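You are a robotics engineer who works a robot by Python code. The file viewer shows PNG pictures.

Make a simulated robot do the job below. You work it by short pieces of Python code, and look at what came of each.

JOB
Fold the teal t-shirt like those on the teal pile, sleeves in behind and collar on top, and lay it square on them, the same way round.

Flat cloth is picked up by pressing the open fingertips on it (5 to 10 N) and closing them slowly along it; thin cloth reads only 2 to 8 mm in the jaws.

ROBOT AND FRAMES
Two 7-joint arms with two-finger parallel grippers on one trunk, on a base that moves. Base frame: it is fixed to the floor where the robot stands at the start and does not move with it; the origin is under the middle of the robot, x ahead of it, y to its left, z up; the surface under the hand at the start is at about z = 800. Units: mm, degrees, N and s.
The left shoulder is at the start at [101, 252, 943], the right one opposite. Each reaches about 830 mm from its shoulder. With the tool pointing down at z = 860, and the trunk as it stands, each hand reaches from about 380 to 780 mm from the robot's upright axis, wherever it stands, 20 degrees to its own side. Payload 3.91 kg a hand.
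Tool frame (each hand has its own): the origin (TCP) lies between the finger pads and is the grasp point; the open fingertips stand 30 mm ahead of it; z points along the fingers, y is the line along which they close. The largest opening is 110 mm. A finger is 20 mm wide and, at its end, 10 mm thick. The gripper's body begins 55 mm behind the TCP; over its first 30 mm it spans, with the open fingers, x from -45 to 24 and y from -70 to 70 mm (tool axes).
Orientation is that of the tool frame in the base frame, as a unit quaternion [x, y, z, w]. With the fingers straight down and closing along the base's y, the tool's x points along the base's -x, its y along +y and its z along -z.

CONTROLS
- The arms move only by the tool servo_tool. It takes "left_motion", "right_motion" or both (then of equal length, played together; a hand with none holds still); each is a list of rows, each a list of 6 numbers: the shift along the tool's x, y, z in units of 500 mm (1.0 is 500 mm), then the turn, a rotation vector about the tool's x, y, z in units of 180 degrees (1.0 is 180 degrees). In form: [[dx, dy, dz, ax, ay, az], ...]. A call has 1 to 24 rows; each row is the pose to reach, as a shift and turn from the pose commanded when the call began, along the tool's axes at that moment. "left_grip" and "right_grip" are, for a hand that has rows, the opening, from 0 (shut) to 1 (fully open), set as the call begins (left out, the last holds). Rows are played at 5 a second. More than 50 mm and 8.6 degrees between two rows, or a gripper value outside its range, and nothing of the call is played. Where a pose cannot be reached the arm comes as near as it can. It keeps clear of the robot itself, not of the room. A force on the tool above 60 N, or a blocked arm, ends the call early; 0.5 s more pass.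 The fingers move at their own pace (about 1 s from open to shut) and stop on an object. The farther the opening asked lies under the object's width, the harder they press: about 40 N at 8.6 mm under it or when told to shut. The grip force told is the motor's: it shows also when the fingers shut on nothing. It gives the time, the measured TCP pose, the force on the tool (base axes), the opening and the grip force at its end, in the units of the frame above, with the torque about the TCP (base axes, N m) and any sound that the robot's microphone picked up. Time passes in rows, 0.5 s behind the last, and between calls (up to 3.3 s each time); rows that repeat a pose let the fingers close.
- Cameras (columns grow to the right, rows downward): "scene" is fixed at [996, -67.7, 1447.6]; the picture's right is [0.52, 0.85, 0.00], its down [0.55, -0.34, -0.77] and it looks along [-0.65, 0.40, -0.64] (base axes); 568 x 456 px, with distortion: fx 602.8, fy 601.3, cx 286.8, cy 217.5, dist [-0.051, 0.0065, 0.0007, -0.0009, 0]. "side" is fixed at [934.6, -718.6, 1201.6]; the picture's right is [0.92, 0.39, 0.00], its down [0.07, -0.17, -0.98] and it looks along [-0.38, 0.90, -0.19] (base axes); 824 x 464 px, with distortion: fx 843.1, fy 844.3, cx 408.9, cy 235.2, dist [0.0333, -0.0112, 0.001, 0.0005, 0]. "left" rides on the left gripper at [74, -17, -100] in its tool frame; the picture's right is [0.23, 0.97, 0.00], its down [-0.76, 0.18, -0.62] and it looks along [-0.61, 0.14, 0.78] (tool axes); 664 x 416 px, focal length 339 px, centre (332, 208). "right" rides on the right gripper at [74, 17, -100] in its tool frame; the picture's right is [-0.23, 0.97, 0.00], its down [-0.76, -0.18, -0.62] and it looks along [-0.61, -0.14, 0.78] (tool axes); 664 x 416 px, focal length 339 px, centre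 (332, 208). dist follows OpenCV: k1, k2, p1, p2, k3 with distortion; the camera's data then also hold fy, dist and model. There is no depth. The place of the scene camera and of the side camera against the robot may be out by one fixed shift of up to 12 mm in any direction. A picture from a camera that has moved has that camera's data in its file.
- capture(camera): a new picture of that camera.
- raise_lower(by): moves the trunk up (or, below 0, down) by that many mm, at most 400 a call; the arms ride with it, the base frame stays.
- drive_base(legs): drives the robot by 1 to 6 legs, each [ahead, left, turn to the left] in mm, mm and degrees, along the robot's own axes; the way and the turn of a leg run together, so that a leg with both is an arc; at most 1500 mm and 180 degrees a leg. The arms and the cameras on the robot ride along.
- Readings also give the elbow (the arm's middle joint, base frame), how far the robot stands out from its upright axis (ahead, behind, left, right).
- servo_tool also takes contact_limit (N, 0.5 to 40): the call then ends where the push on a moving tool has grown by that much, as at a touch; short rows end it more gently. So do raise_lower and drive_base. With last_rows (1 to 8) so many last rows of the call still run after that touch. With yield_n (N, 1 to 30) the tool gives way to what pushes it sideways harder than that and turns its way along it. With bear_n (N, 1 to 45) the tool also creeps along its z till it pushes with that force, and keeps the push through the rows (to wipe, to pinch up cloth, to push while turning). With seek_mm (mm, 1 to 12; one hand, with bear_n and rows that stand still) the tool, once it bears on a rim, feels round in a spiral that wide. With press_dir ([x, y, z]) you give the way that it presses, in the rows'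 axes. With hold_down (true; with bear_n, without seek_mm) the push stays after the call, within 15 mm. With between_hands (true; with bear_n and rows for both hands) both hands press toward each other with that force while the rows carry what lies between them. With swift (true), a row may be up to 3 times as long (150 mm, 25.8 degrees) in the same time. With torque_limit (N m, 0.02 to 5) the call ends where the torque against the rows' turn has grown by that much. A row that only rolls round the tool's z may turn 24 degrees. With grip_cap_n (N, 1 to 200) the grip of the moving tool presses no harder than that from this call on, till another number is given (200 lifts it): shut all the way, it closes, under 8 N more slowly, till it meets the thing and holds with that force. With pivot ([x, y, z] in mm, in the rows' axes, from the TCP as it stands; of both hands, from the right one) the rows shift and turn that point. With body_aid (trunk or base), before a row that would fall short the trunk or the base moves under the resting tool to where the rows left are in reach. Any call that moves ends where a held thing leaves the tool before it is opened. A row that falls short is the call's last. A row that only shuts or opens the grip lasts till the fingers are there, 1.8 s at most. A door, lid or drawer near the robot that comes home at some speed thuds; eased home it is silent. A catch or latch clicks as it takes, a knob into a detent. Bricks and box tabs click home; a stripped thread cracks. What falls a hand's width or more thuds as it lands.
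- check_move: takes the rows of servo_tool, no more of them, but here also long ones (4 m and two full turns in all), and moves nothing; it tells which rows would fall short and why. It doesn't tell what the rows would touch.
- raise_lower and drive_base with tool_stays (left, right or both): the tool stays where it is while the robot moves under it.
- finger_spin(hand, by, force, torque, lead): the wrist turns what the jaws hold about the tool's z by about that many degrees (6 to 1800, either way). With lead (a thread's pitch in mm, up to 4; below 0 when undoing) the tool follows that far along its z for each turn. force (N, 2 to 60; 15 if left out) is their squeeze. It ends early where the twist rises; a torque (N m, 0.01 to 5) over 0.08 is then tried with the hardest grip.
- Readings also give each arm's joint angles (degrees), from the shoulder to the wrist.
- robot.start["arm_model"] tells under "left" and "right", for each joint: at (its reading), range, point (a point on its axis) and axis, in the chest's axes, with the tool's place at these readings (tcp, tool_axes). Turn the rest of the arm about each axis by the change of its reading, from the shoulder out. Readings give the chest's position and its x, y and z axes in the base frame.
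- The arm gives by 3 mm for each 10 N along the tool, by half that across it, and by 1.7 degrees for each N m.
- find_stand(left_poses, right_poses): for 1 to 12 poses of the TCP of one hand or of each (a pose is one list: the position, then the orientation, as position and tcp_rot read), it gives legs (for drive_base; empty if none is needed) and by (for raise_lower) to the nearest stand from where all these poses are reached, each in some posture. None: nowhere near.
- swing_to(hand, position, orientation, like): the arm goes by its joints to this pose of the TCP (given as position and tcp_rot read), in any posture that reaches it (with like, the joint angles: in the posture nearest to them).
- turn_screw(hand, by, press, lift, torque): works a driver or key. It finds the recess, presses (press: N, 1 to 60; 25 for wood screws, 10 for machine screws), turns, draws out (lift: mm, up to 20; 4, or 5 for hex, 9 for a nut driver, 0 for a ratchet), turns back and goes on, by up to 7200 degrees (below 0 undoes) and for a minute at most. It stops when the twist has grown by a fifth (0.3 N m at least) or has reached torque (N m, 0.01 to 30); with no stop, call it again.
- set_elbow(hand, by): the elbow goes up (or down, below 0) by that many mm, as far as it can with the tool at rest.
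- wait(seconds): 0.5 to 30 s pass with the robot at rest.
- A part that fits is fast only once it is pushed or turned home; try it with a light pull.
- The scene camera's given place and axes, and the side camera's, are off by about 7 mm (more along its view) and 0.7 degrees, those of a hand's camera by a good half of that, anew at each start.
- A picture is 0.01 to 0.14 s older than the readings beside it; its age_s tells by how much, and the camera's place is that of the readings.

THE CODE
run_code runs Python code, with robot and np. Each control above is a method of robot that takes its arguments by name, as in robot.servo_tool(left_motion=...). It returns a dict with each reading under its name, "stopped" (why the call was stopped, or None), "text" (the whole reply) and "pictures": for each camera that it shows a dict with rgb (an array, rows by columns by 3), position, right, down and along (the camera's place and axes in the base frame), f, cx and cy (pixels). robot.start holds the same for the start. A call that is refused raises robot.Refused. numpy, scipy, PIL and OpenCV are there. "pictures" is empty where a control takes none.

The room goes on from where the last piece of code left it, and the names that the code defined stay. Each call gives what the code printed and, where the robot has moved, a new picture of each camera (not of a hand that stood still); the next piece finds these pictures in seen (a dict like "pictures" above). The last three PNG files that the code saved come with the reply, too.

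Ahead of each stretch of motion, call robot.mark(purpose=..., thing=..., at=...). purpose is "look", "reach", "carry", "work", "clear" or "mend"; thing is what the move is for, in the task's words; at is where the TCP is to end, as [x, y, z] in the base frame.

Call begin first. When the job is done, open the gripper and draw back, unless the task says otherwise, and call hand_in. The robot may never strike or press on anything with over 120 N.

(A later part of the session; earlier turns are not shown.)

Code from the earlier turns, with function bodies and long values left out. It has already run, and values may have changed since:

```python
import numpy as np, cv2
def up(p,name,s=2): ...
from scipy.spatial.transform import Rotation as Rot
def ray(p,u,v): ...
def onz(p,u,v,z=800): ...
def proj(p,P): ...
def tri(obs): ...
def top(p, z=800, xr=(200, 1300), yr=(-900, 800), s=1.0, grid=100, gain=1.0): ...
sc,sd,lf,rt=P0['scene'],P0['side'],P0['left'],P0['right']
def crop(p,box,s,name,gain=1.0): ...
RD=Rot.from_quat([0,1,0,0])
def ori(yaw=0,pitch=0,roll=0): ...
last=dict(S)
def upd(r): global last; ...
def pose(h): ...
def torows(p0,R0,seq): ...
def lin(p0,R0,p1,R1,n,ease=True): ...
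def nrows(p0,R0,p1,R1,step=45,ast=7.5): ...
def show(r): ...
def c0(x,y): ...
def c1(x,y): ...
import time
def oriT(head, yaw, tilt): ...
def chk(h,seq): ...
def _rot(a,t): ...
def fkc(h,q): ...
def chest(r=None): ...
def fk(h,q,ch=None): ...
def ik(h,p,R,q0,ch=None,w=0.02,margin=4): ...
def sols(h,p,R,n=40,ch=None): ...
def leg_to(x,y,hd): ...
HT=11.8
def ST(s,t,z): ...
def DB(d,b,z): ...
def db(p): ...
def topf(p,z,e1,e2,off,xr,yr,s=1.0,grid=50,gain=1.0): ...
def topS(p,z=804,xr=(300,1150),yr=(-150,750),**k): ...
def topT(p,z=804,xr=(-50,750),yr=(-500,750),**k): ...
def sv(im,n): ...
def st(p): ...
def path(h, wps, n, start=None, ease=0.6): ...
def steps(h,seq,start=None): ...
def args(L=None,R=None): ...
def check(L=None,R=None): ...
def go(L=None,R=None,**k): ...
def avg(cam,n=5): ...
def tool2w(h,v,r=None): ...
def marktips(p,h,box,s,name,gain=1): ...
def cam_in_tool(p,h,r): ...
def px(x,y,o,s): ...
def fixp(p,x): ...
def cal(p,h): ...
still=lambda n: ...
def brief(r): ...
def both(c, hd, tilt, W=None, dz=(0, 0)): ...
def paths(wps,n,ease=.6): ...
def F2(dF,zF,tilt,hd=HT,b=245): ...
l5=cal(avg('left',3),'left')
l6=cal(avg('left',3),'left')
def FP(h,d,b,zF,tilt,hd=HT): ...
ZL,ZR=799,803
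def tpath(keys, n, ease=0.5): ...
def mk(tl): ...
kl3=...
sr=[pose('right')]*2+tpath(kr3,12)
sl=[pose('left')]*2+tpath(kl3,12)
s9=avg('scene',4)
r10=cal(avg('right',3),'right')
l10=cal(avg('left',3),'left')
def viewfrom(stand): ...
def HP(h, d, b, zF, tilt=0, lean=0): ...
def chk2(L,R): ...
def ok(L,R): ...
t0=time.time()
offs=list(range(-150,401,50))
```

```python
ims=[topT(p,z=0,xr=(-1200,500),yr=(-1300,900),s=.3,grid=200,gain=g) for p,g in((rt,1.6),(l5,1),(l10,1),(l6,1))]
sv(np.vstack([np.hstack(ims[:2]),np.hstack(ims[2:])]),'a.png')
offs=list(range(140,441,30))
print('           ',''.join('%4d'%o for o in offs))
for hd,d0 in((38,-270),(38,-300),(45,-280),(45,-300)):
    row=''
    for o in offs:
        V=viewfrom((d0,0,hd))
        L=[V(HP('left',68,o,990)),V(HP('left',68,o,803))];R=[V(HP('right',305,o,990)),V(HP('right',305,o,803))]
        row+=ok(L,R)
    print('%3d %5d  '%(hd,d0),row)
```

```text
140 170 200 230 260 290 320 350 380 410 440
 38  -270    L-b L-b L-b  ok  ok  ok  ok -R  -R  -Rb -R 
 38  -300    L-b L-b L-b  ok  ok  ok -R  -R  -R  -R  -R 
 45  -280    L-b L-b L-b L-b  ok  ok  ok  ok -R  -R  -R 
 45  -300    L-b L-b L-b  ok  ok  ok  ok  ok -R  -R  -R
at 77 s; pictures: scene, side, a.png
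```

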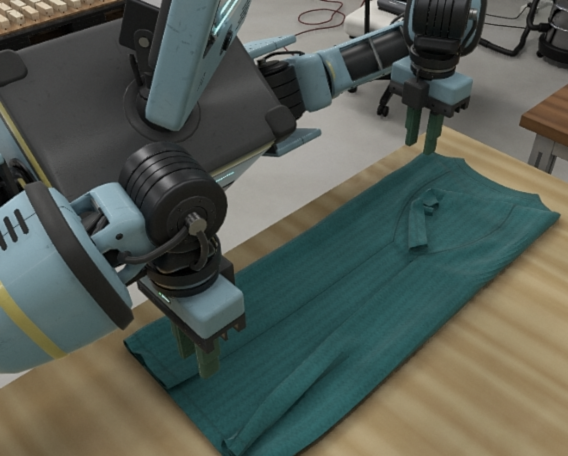

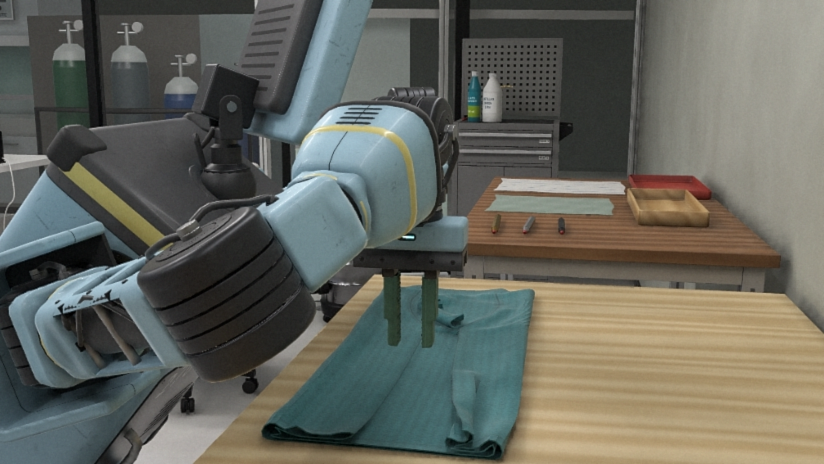

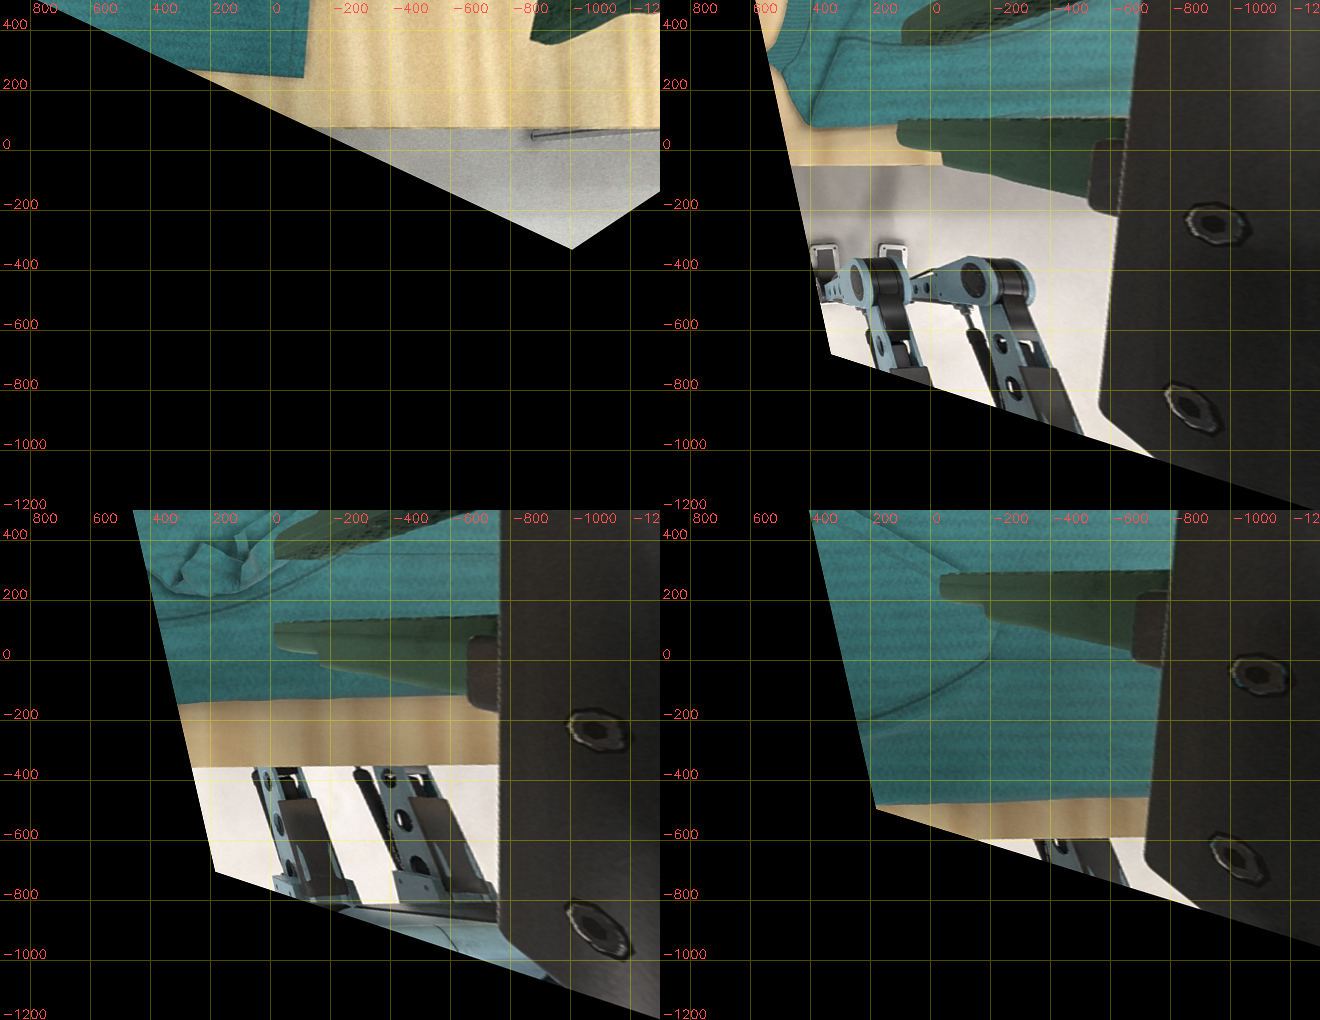

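```python
offs=list(range(240,561,40))
print('           ',''.join('%4d'%o for o in offs))
for hd,d0 in((52,-300),(52,-330),(60,-320),(60,-350)):
  for hi in(1000,850):
    row=''
    for o in offs:
        V=viewfrom((d0,0,hd))
        L=[V(HP('left',68,o,hi)),V(HP('left',68,o,803))];R=[V(HP('right',305,o,hi)),V(HP('right',305,o,803))]
        row+=ok(L,R)
    print('%3d %5d %4d'%(hd,d0,hi),row)
```

```text
240 280 320 360 400 440 480 520 560
 52  -300 1000  L-b  ok  ok  ok -R  -R  -R  LR  LRb
 52  -300  850  L-b  ok  ok  ok  ok  ok -R  -R  -R 
 52  -330 1000  L-b L-b L-b L-b LRb LRb LRb LR  LR 
 52  -330  850  L-b L-b  ok  ok  ok -R  -R  -R  LRb
 60  -320 1000  LRb L-b L-b L-b L-b LRb LRb LRb LRb
 60  -320  850  L-b L-b L-b L-b L-b L-b L-b LRb LRb
 60  -350 1000  LRb L-b L-b L-b LRb LRb LRb LRb LR 
 60  -350  850  L-b L-b L-b L-b L-b L-b LRb LRb LRb
at 77 s; pictures: scene, side
```

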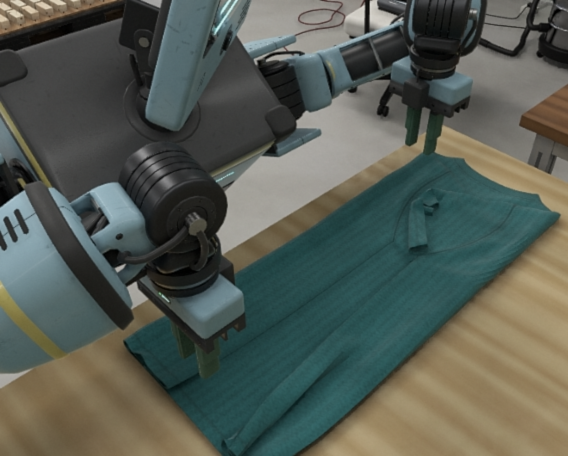

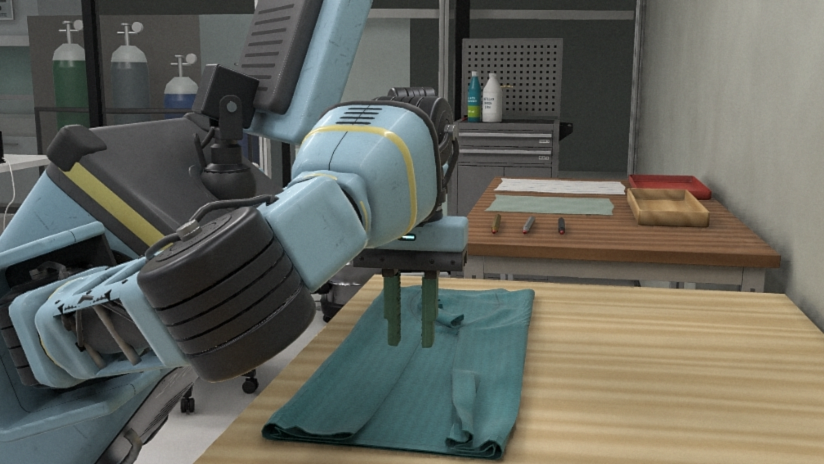

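```python
for d0,hd,o in((-295,48,265),(-290,48,275),(-285,46,260),(-300,50,280)):
    V=viewfrom((d0,-54-o,hd));L=[];R=[]
    for (b,zF,t) in((-54,900,0),(-54,803,0),(-54,880,0),(-50,960,0),(-10,890,-5),(35,828,-15),(75,822,-3),(110,826,8),(90,900,5)):
        L.append(V(HP('left',68,b,zF,t)));R.append(V(HP('right',305,b,zF,t)))
    print(d0,hd,o,chk2(L,R)[:330])
```

```text
-295 48 265 every row is in reach
-290 48 275 every row is in reach
-285 46 260 every row is in reach
-300 50 280 every row is in reach
at 77 s; pictures: scene, side
```

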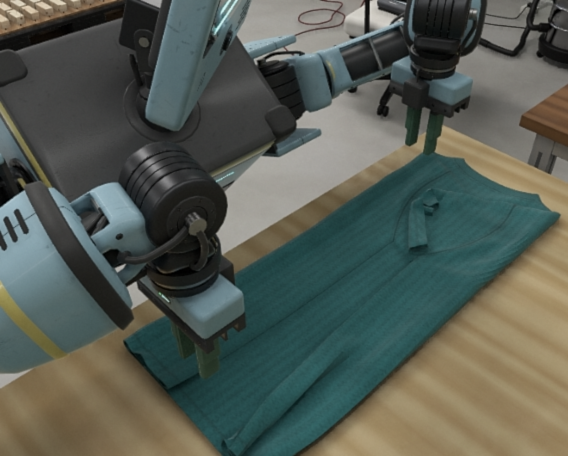

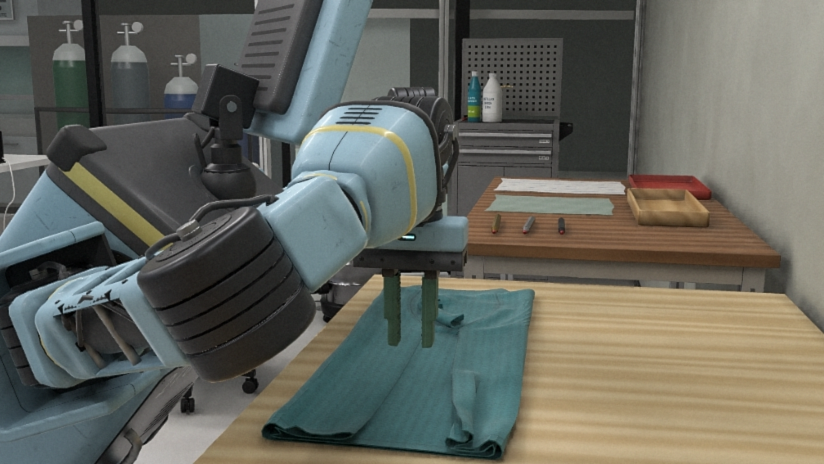

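```python
robot.mark(purpose="reach",thing="teal t-shirt, both hem corners",at=list(DB(305,-54,836)))
g=DB(-293,-54-270,0);lg=leg_to(g[0],g[1],HT+48);print(lg)
r=upd(robot.drive_base(legs=[lg]));show(r);print(db(np.array(last['robot x, y, heading'])))
sl=path('left',[HP('left',20,-25,905),HP('left',68,-54,860)],15,ease=.5)
sr=path('right',[HP('right',280,-58,905),HP('right',305,-54,860)],15,ease=.5)
check(sl,sr)
```

```text
[-241.29804381252043, -347.142064325704, 47.9]
stopped None t 81.2
left [36.4, 177.6, 943.2] [0.247, 0.969, 0.0, -0.002] F [-0.2, 0.1, 0.0] w 24.3 gf 0.0 q [152.0, 76.1, -73.9, 129.9, 121.0, -114.7, -28.9] el [-236.0, 150.0, 992.1]
right [518.3, 18.8, 944.5] [0.97, -0.244, -0.002, -0.002] F [-0.5, -0.3, 0.1] w 24.3 gf 0.0 q [148.0, 39.7, -76.9, 114.4, 114.5, -105.7, -10.0] el [731.1, -185.0, 1038.0]
[170.4, -289.6, 61.9] [212.2, -216.2, 954.2] [-201.0, 313.0]
[-287.42305357 -318.32612302   61.9       ]
[(np.float64(38.0), np.float64(4.0)), (np.float64(17.5), np.float64(4.1))] every row is in reach
at 81 s; pictures: scene, right, left, side
```

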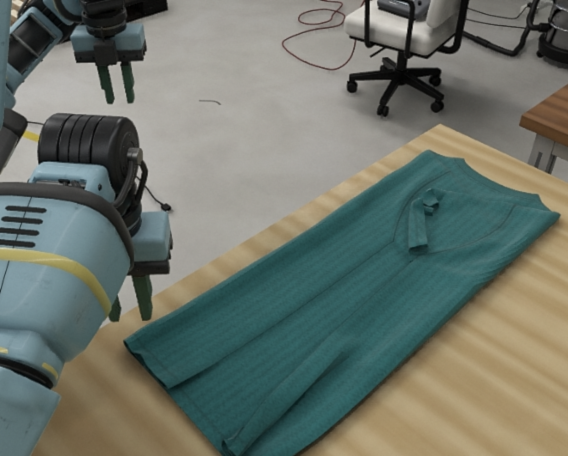

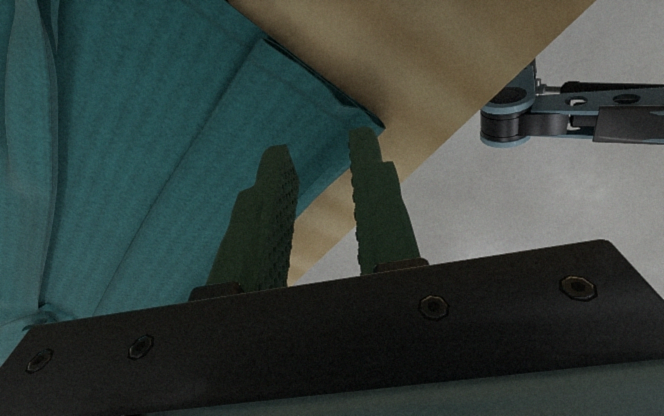

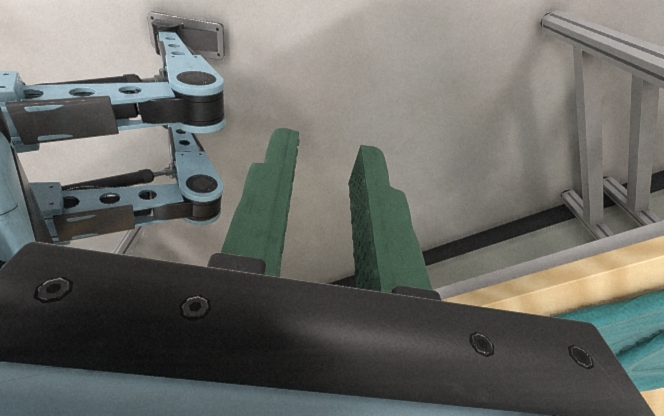

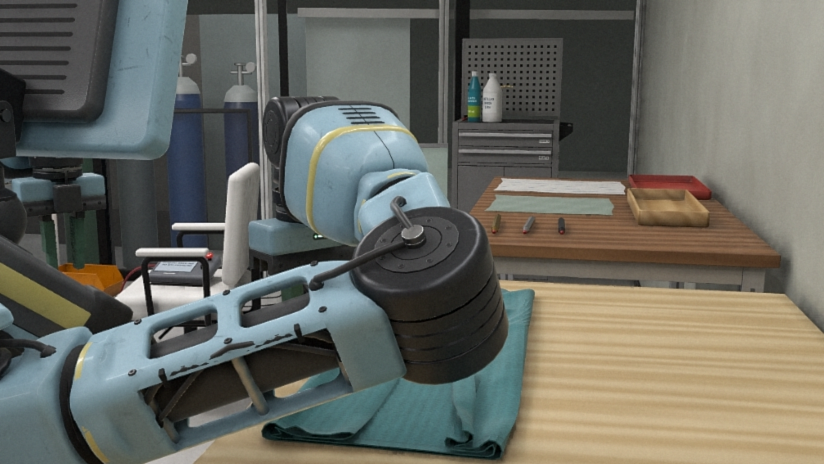

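```python
r11=cal(avg('right',3),'right');s11=avg('scene',4)
r=go(sl,sr,left_grip=.53,right_grip=.53)
r12=cal(avg('right',3),'right');l12=cal(avg('left',3),'left')
sv(np.hstack([topT(l12,z=808,xr=(0,350),yr=(-170,60),s=2.6),topT(r12,z=810,xr=(0,350),yr=(-170,60),s=2.6,gain=1.8)]),'a.png')
```

```text
stopped None t 84.6
left [464.7, 41.0, 890.6] [-0.102, 0.995, 0.001, 0.002] F [-0.2, 0.0, -0.1] w 58.2 gf 0.1 q [149.7, -2.7, -88.1, 87.9, 110.7, -91.5, 41.1] el [183.1, 166.8, 1060.9]
right [697.2, 89.8, 890.2] [0.995, 0.102, -0.001, 0.0] F [-0.8, -0.1, 0.2] w 58.4 gf 0.1 q [141.8, 45.2, -85.5, 87.5, 98.9, -103.9, -86.1] el [749.0, -204.0, 1002.0]
[170.5, -289.8, 62.0] [212.1, -217.1, 955.1] [-201.0, 313.0]
at 85 s; pictures: scene, right, left, side, a.png
```

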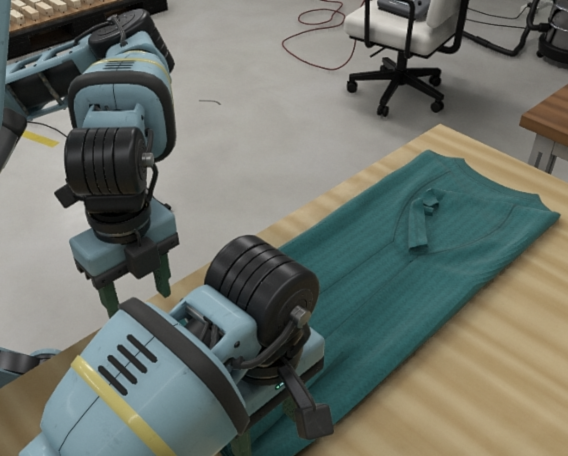

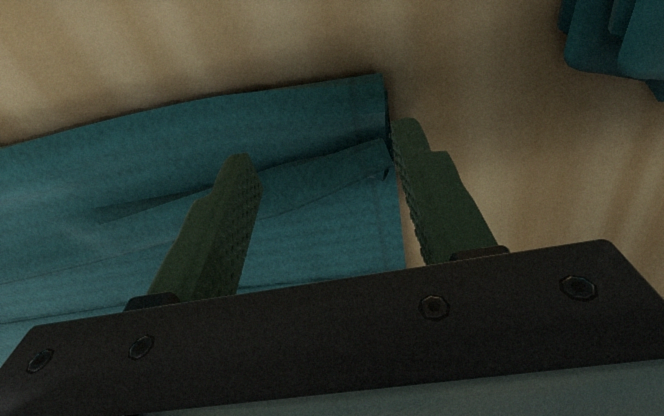

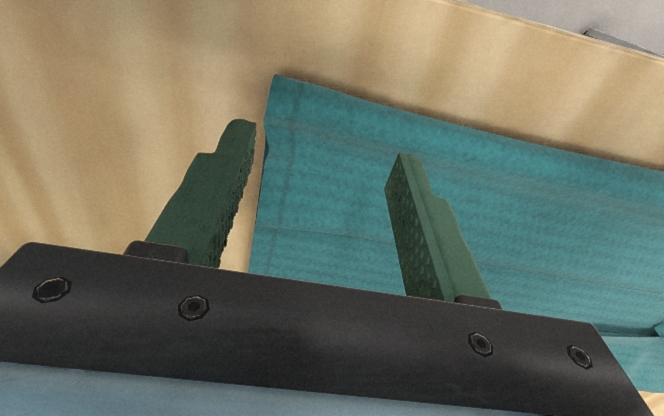

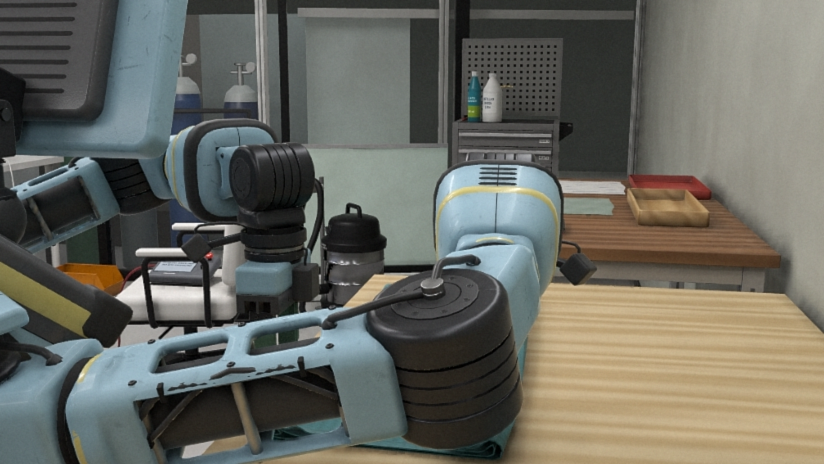

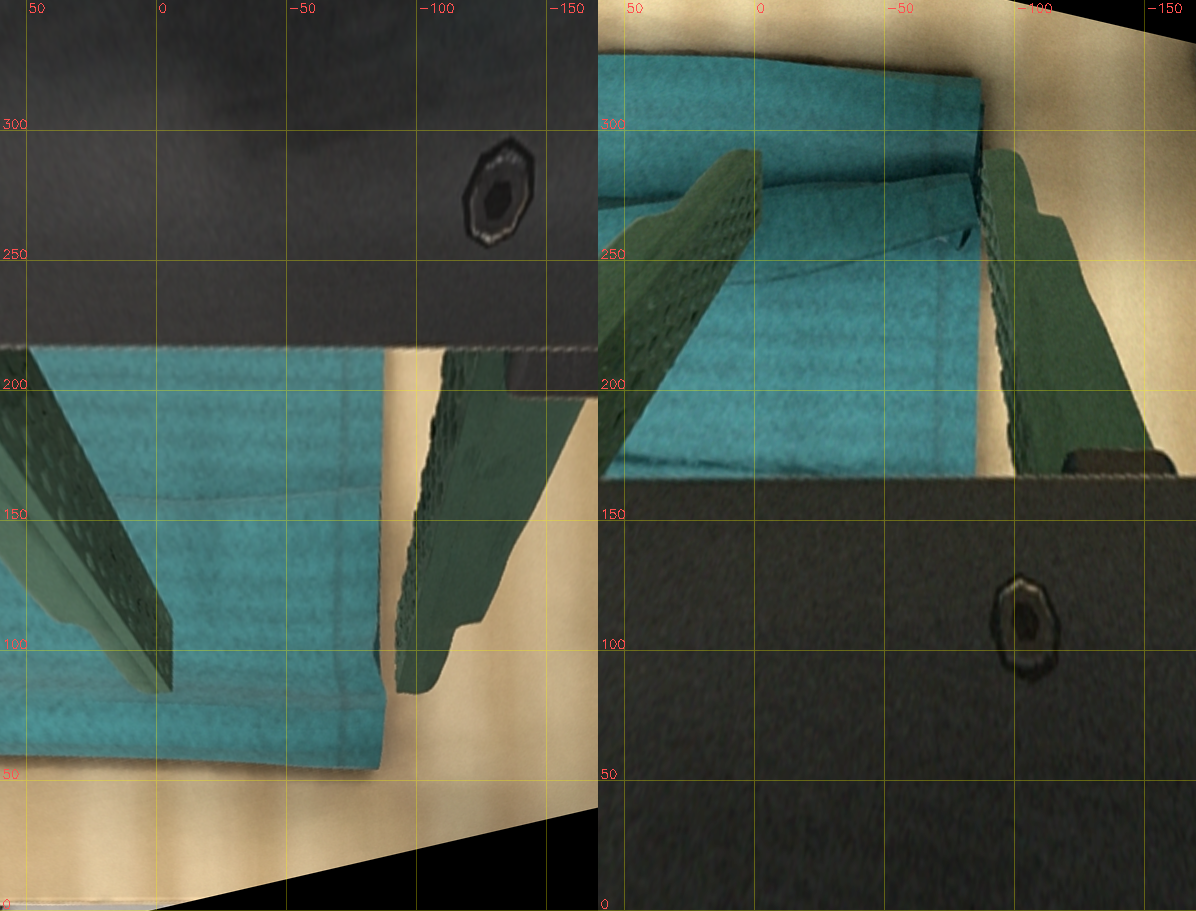

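```python
sl=path('left',[HP('left',68,-48,813)],3);sr=path('right',[HP('right',308,-49,816)],3)
r=go(sl,sr)
r=upd(robot.servo_tool(left_motion=still(6),right_motion=still(6),bear_n=8));brief(r)
crop(avg('right',3),(180,60,480,240),3,'a.png',2.4);crop(avg('left',3),(200,60,500,240),3,'b.png',1.4)
```

```text
stopped None t 85.5
left [462.6, 47.7, 843.0] [-0.102, 0.995, -0.003, -0.001] F [-0.3, -0.3, 0.1] w 58.2 gf 0.0 q [146.0, -1.7, -92.2, 90.8, 107.4, -87.2, 41.5] el [182.3, 176.9, 1039.0]
right [697.3, 96.2, 846.3] [0.995, 0.102, -0.001, -0.001] F [-0.4, 0.0, 0.7] w 58.4 gf 0.1 q [138.3, 45.6, -87.9, 88.9, 96.6, -98.9, -86.0] el [751.1, -204.0, 985.0]
[170.5, -289.8, 62.0] [212.2, -217.0, 955.0] [-201.0, 313.0]
87.0 None [('left', 832.9, 58.2, [-0.6, 0.2, 7.0], 0.0), ('right', 836.3, 58.2, [0.1, 0.9, 4.3], 0.0)]
at 87 s; pictures: scene, right, left, side, a.png, b.png
```

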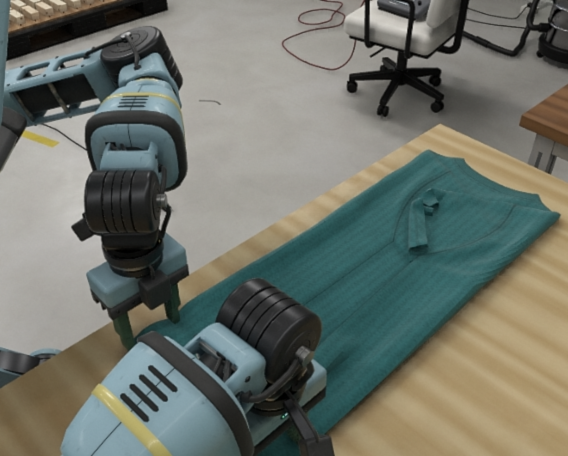

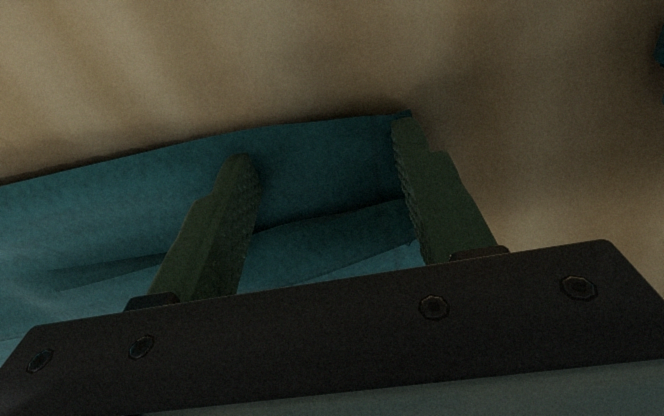

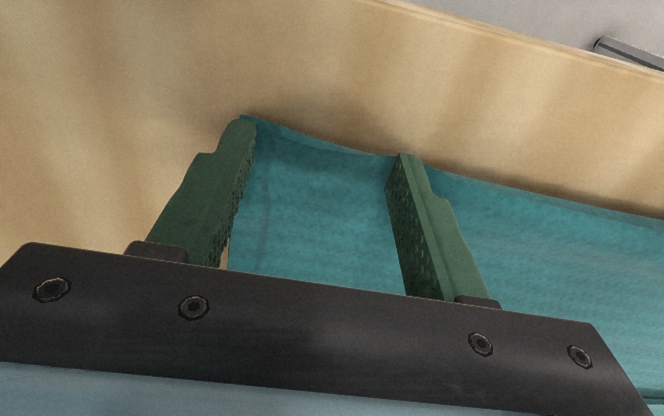

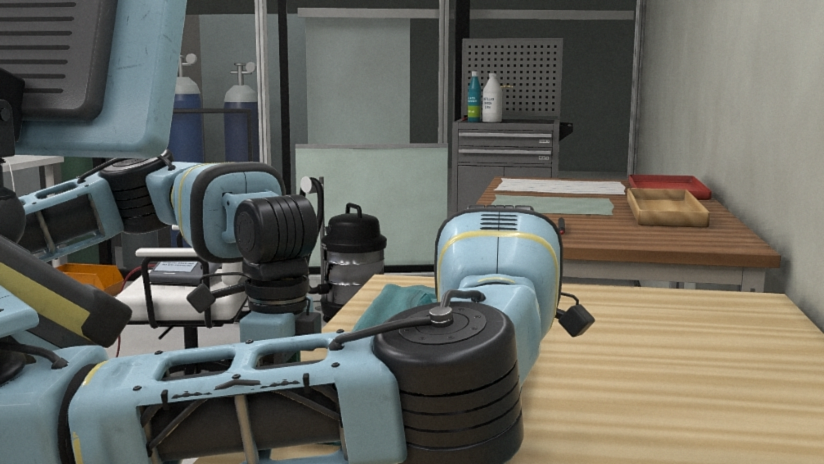

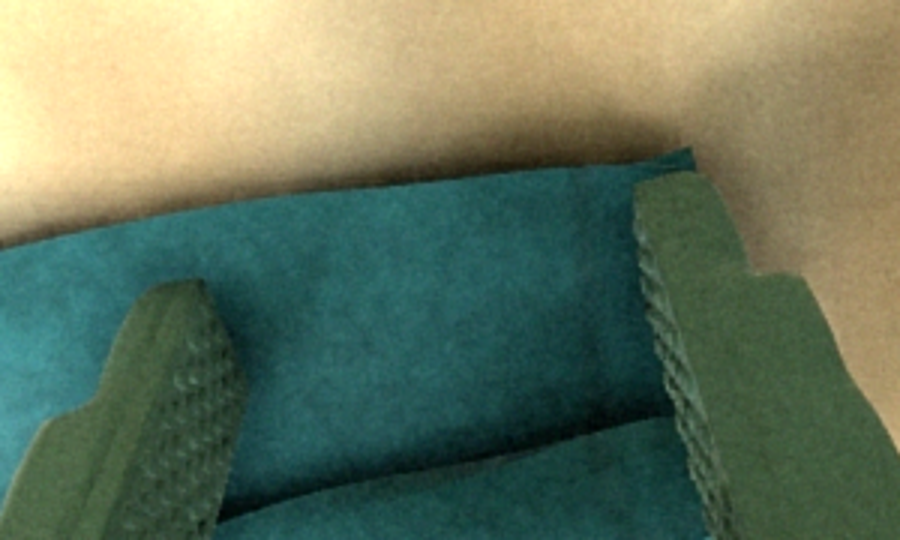

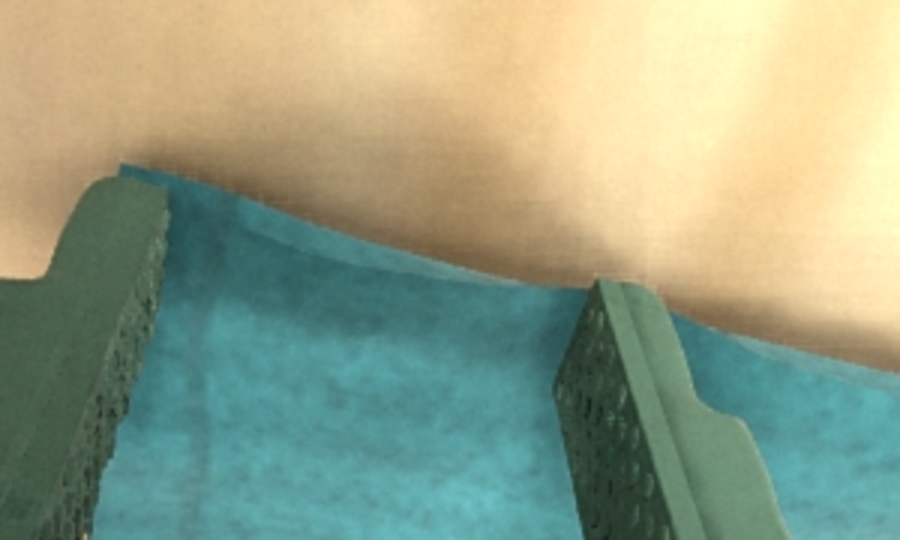

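```python
robot.mark(purpose="work",thing="teal t-shirt: pinch both hem corners",at=list(DB(308,-49,835)))
r=upd(robot.servo_tool(left_motion=still(2),right_motion=still(2),bear_n=8));brief(r)
for g,n in((0.38,1),(0.22,1),(0.0,2)):
    r=upd(robot.servo_tool(left_motion=still(n),right_motion=still(n),left_grip=g,right_grip=g,bear_n=8));brief(r)
crop(avg('right',3),(180,60,480,240),3,'a.png',2.4);crop(avg('left',3),(200,60,500,240),3,'b.png',1.4)
s13=avg('scene',3);sv(topT(s13,z=806,xr=(-50,450),yr=(-150,720),s=1.3,gain=1.4),'c.png')
print(db(pose('left')[0]),db(pose('right')[0]))
```

```text
87.6 None [('left', 832.9, 58.2, [-0.3, 0.5, 6.8], 0.0), ('right', 835.8, 58.2, [0.5, 0.5, 7.9], 0.0)]
88.4 None [('left', 832.6, 41.9, [-1.1, -0.9, 8.7], 1.2), ('right', 835.8, 41.9, [-0.3, -1.3, 7.6], 0.5)]
89.3 None [('left', 832.9, 22.7, [-0.3, -0.1, 6.8], 2.2), ('right', 835.8, 23.0, [0.4, -0.7, 8.4], 3.1)]
90.5 None [('left', 833.1, 8.2, [-0.7, 0.2, 6.6], 34.3), ('right', 836.1, 6.6, [-0.1, 0.2, 9.2], 29.4)]
[ 67.00292231 -48.70708137 833.1       ] [306.53109359 -48.38279365 836.1       ]
at 91 s; pictures: scene, right, left, side, a.png, b.png, c.png
```

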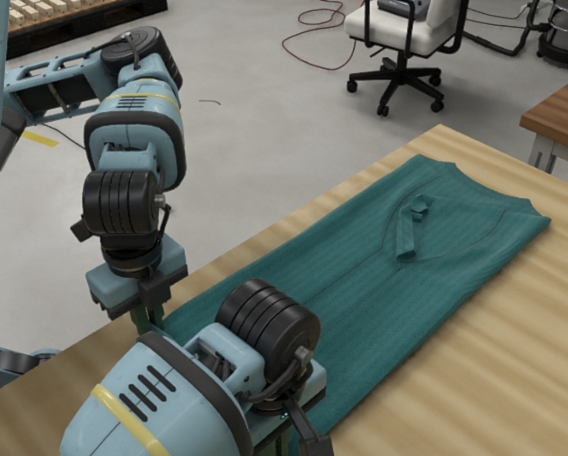

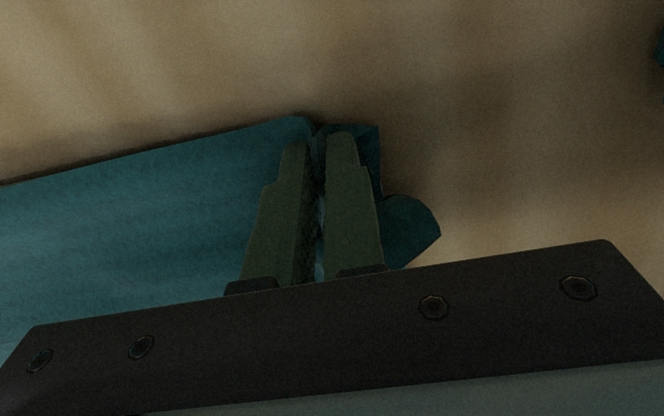

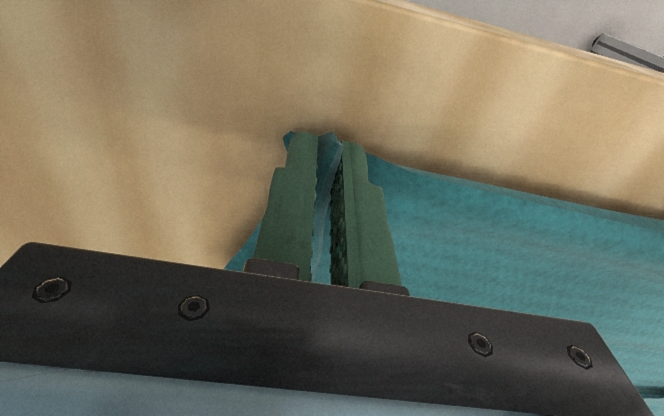

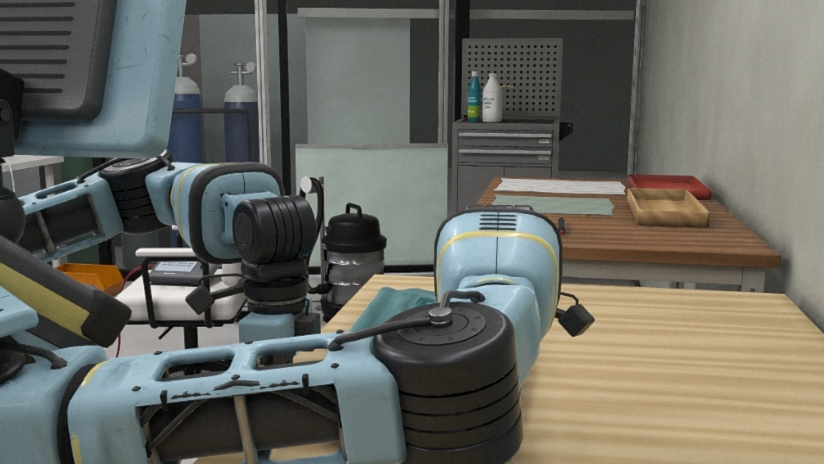

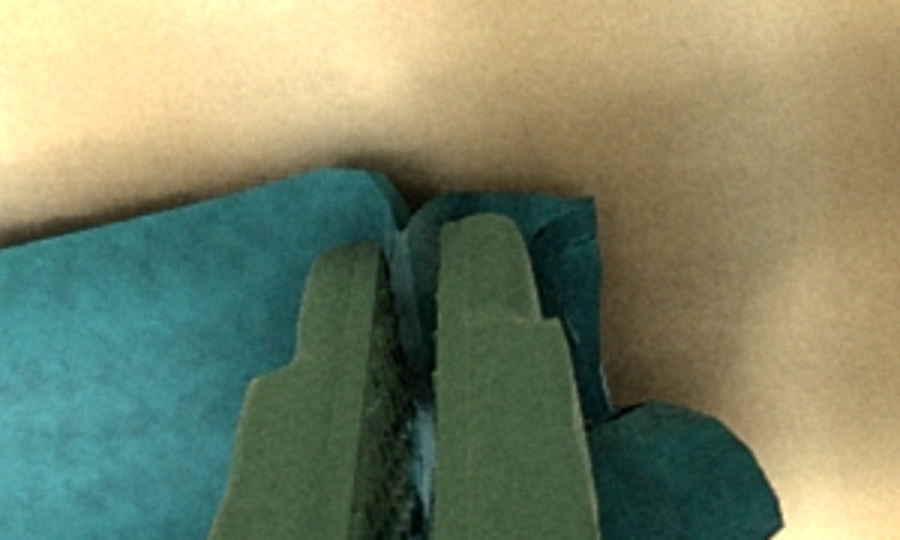

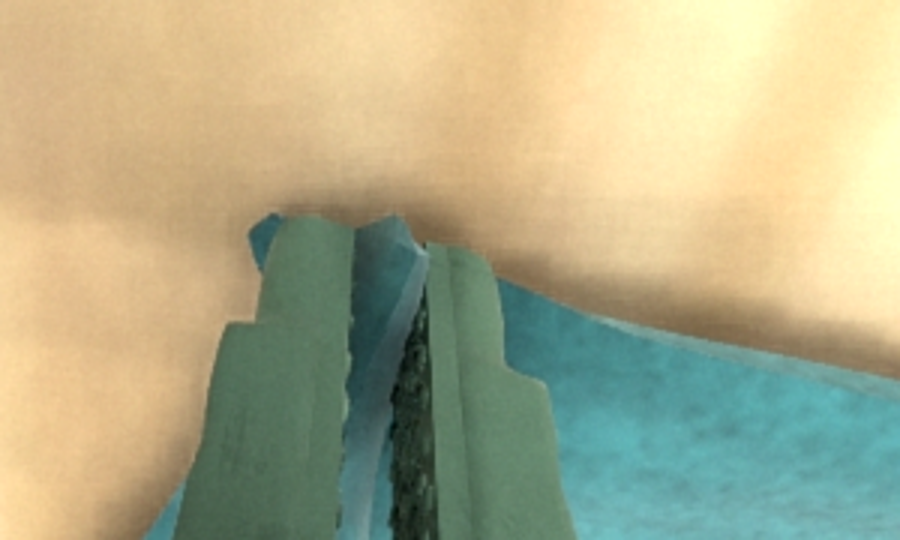

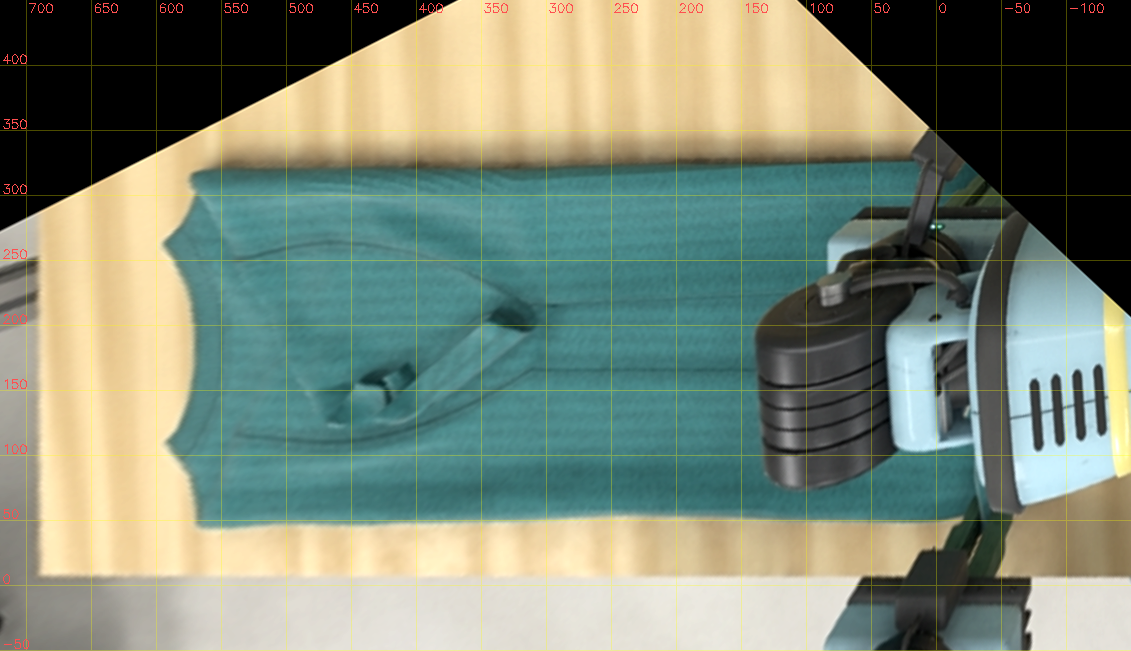

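```python
DL,DR=67,308
sl=path('left',[HP('left',DL,-46,880),HP('left',DL,-38,962)],8);sr=path('right',[HP('right',DR,-46,882),HP('right',DR,-38,964)],8)
check(sl,sr)
robot.mark(purpose="work",thing="teal t-shirt: fold the hem up to the shoulders",at=list(DB(DR,400,855)))
r=go(sl,sr,left_grip=0,right_grip=0)
s13=avg('scene',3);sv(topT(s13,z=806,xr=(-50,450),yr=(-150,720),s=1.3,gain=1.4),'c.png')
```

```text
[(np.float64(25.5), np.float64(0.1)), (np.float64(25.3), np.float64(0.1))] every row is in reach
stopped None t 92.6
left [461.2, 58.2, 987.6] [-0.101, 0.995, -0.002, -0.006] F [0.2, 0.2, -0.4] w 8.2 gf 33.9 q [157.2, -3.5, -81.8, 75.8, 116.8, -102.6, 34.1] el [178.0, 147.1, 1100.1]
right [696.3, 107.1, 989.8] [0.995, 0.102, -0.001, 0.0] F [-0.8, -0.2, -0.2] w 6.4 gf 28.3 q [150.9, 36.6, -83.4, 72.0, 101.7, -113.9, -90.9] el [719.9, -172.0, 1050.2]
[170.5, -289.8, 62.0] [212.5, -216.5, 953.1] [-201.0, 313.0]
at 93 s; pictures: scene, right, left, side, c.png
```

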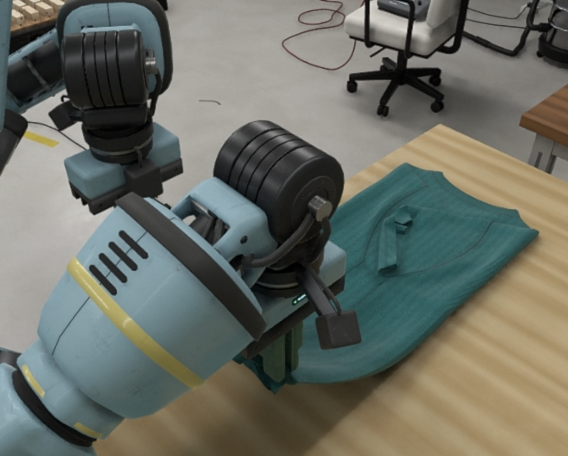

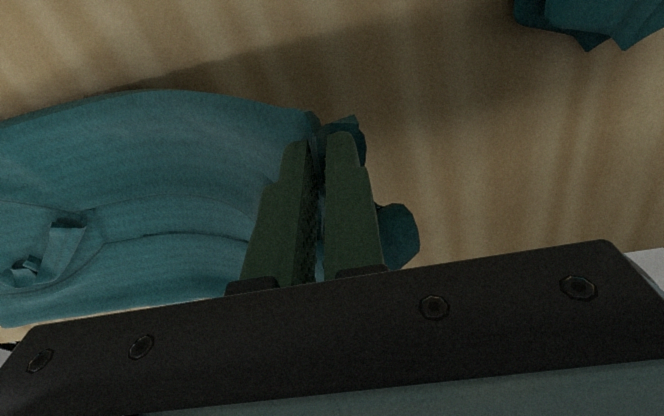

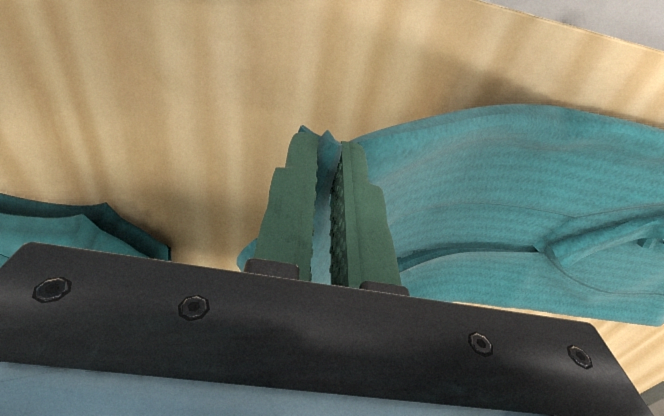

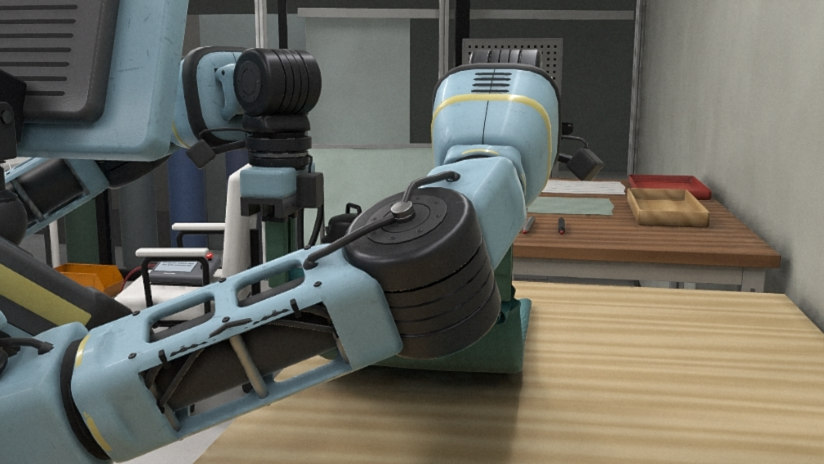

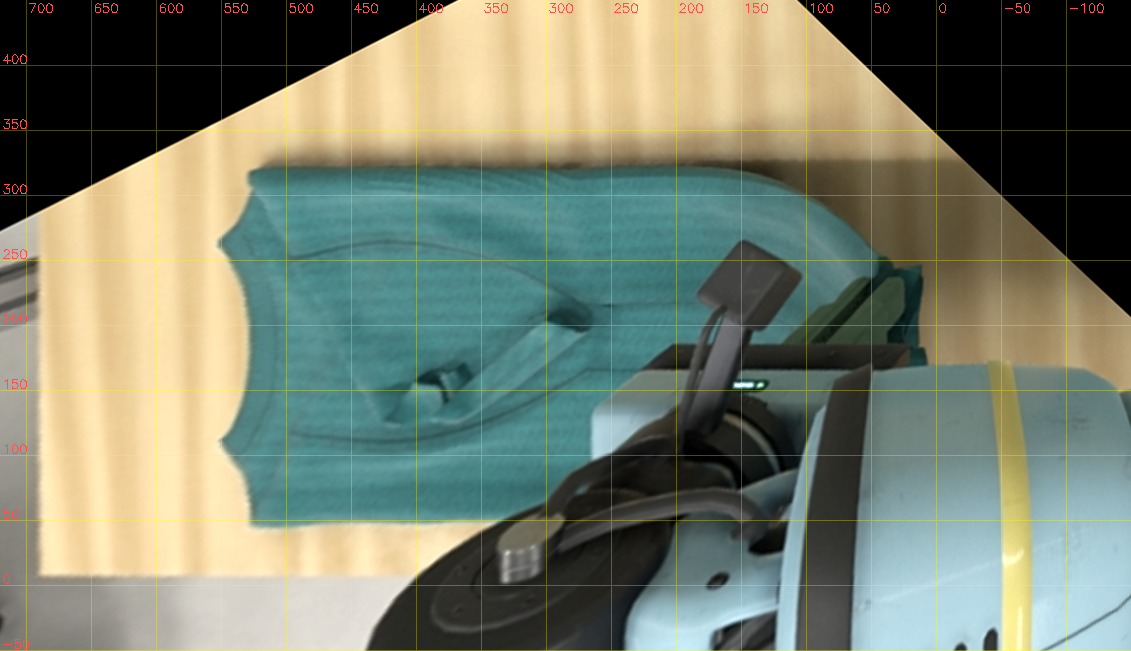

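```python
def base_db(): return db(np.array(list(last['robot x, y, heading'][:2])+[0.]))
B0=base_db();H0=last['robot x, y, heading'][2]
g=DB(B0[0],B0[1]+250,0);lg=leg_to(g[0],g[1],H0);print(lg)
r=upd(robot.drive_base(legs=[lg]));show(r);print(base_db(),db(pose('left')[0]),db(pose('right')[0]))
s13=avg('scene',3);sv(topT(s13,z=806,xr=(-50,450),yr=(-150,720),s=1.3,gain=1.4),'c.png')
```

```text
[192.07088089838084, 160.0274248712389, 0.0]
stopped None t 95.1
left [414.0, 302.6, 988.3] [-0.103, 0.995, 0.001, -0.004] F [0.1, 0.2, -0.6] w 8.2 gf 34.1 q [157.3, -3.5, -81.8, 75.9, 116.6, -102.5, 34.2] el [130.1, 391.0, 1101.0]
right [648.4, 351.8, 988.5] [0.995, 0.105, -0.001, 0.002] F [-0.7, -0.3, 0.0] w 6.4 gf 28.7 q [150.8, 36.5, -83.5, 72.0, 101.7, -113.9, -91.1] el [671.8, 72.9, 1049.7]
[128.1, -51.9, 61.9] [164.9, 27.5, 953.2] [-200.0, 314.0]
[-280.22043259  -76.99916172    0.        ] [ 72.13160423 211.54390638 988.3       ] [311.63932591 211.77030735 988.5       ]
at 95 s; pictures: scene, right, left, side, c.png
```

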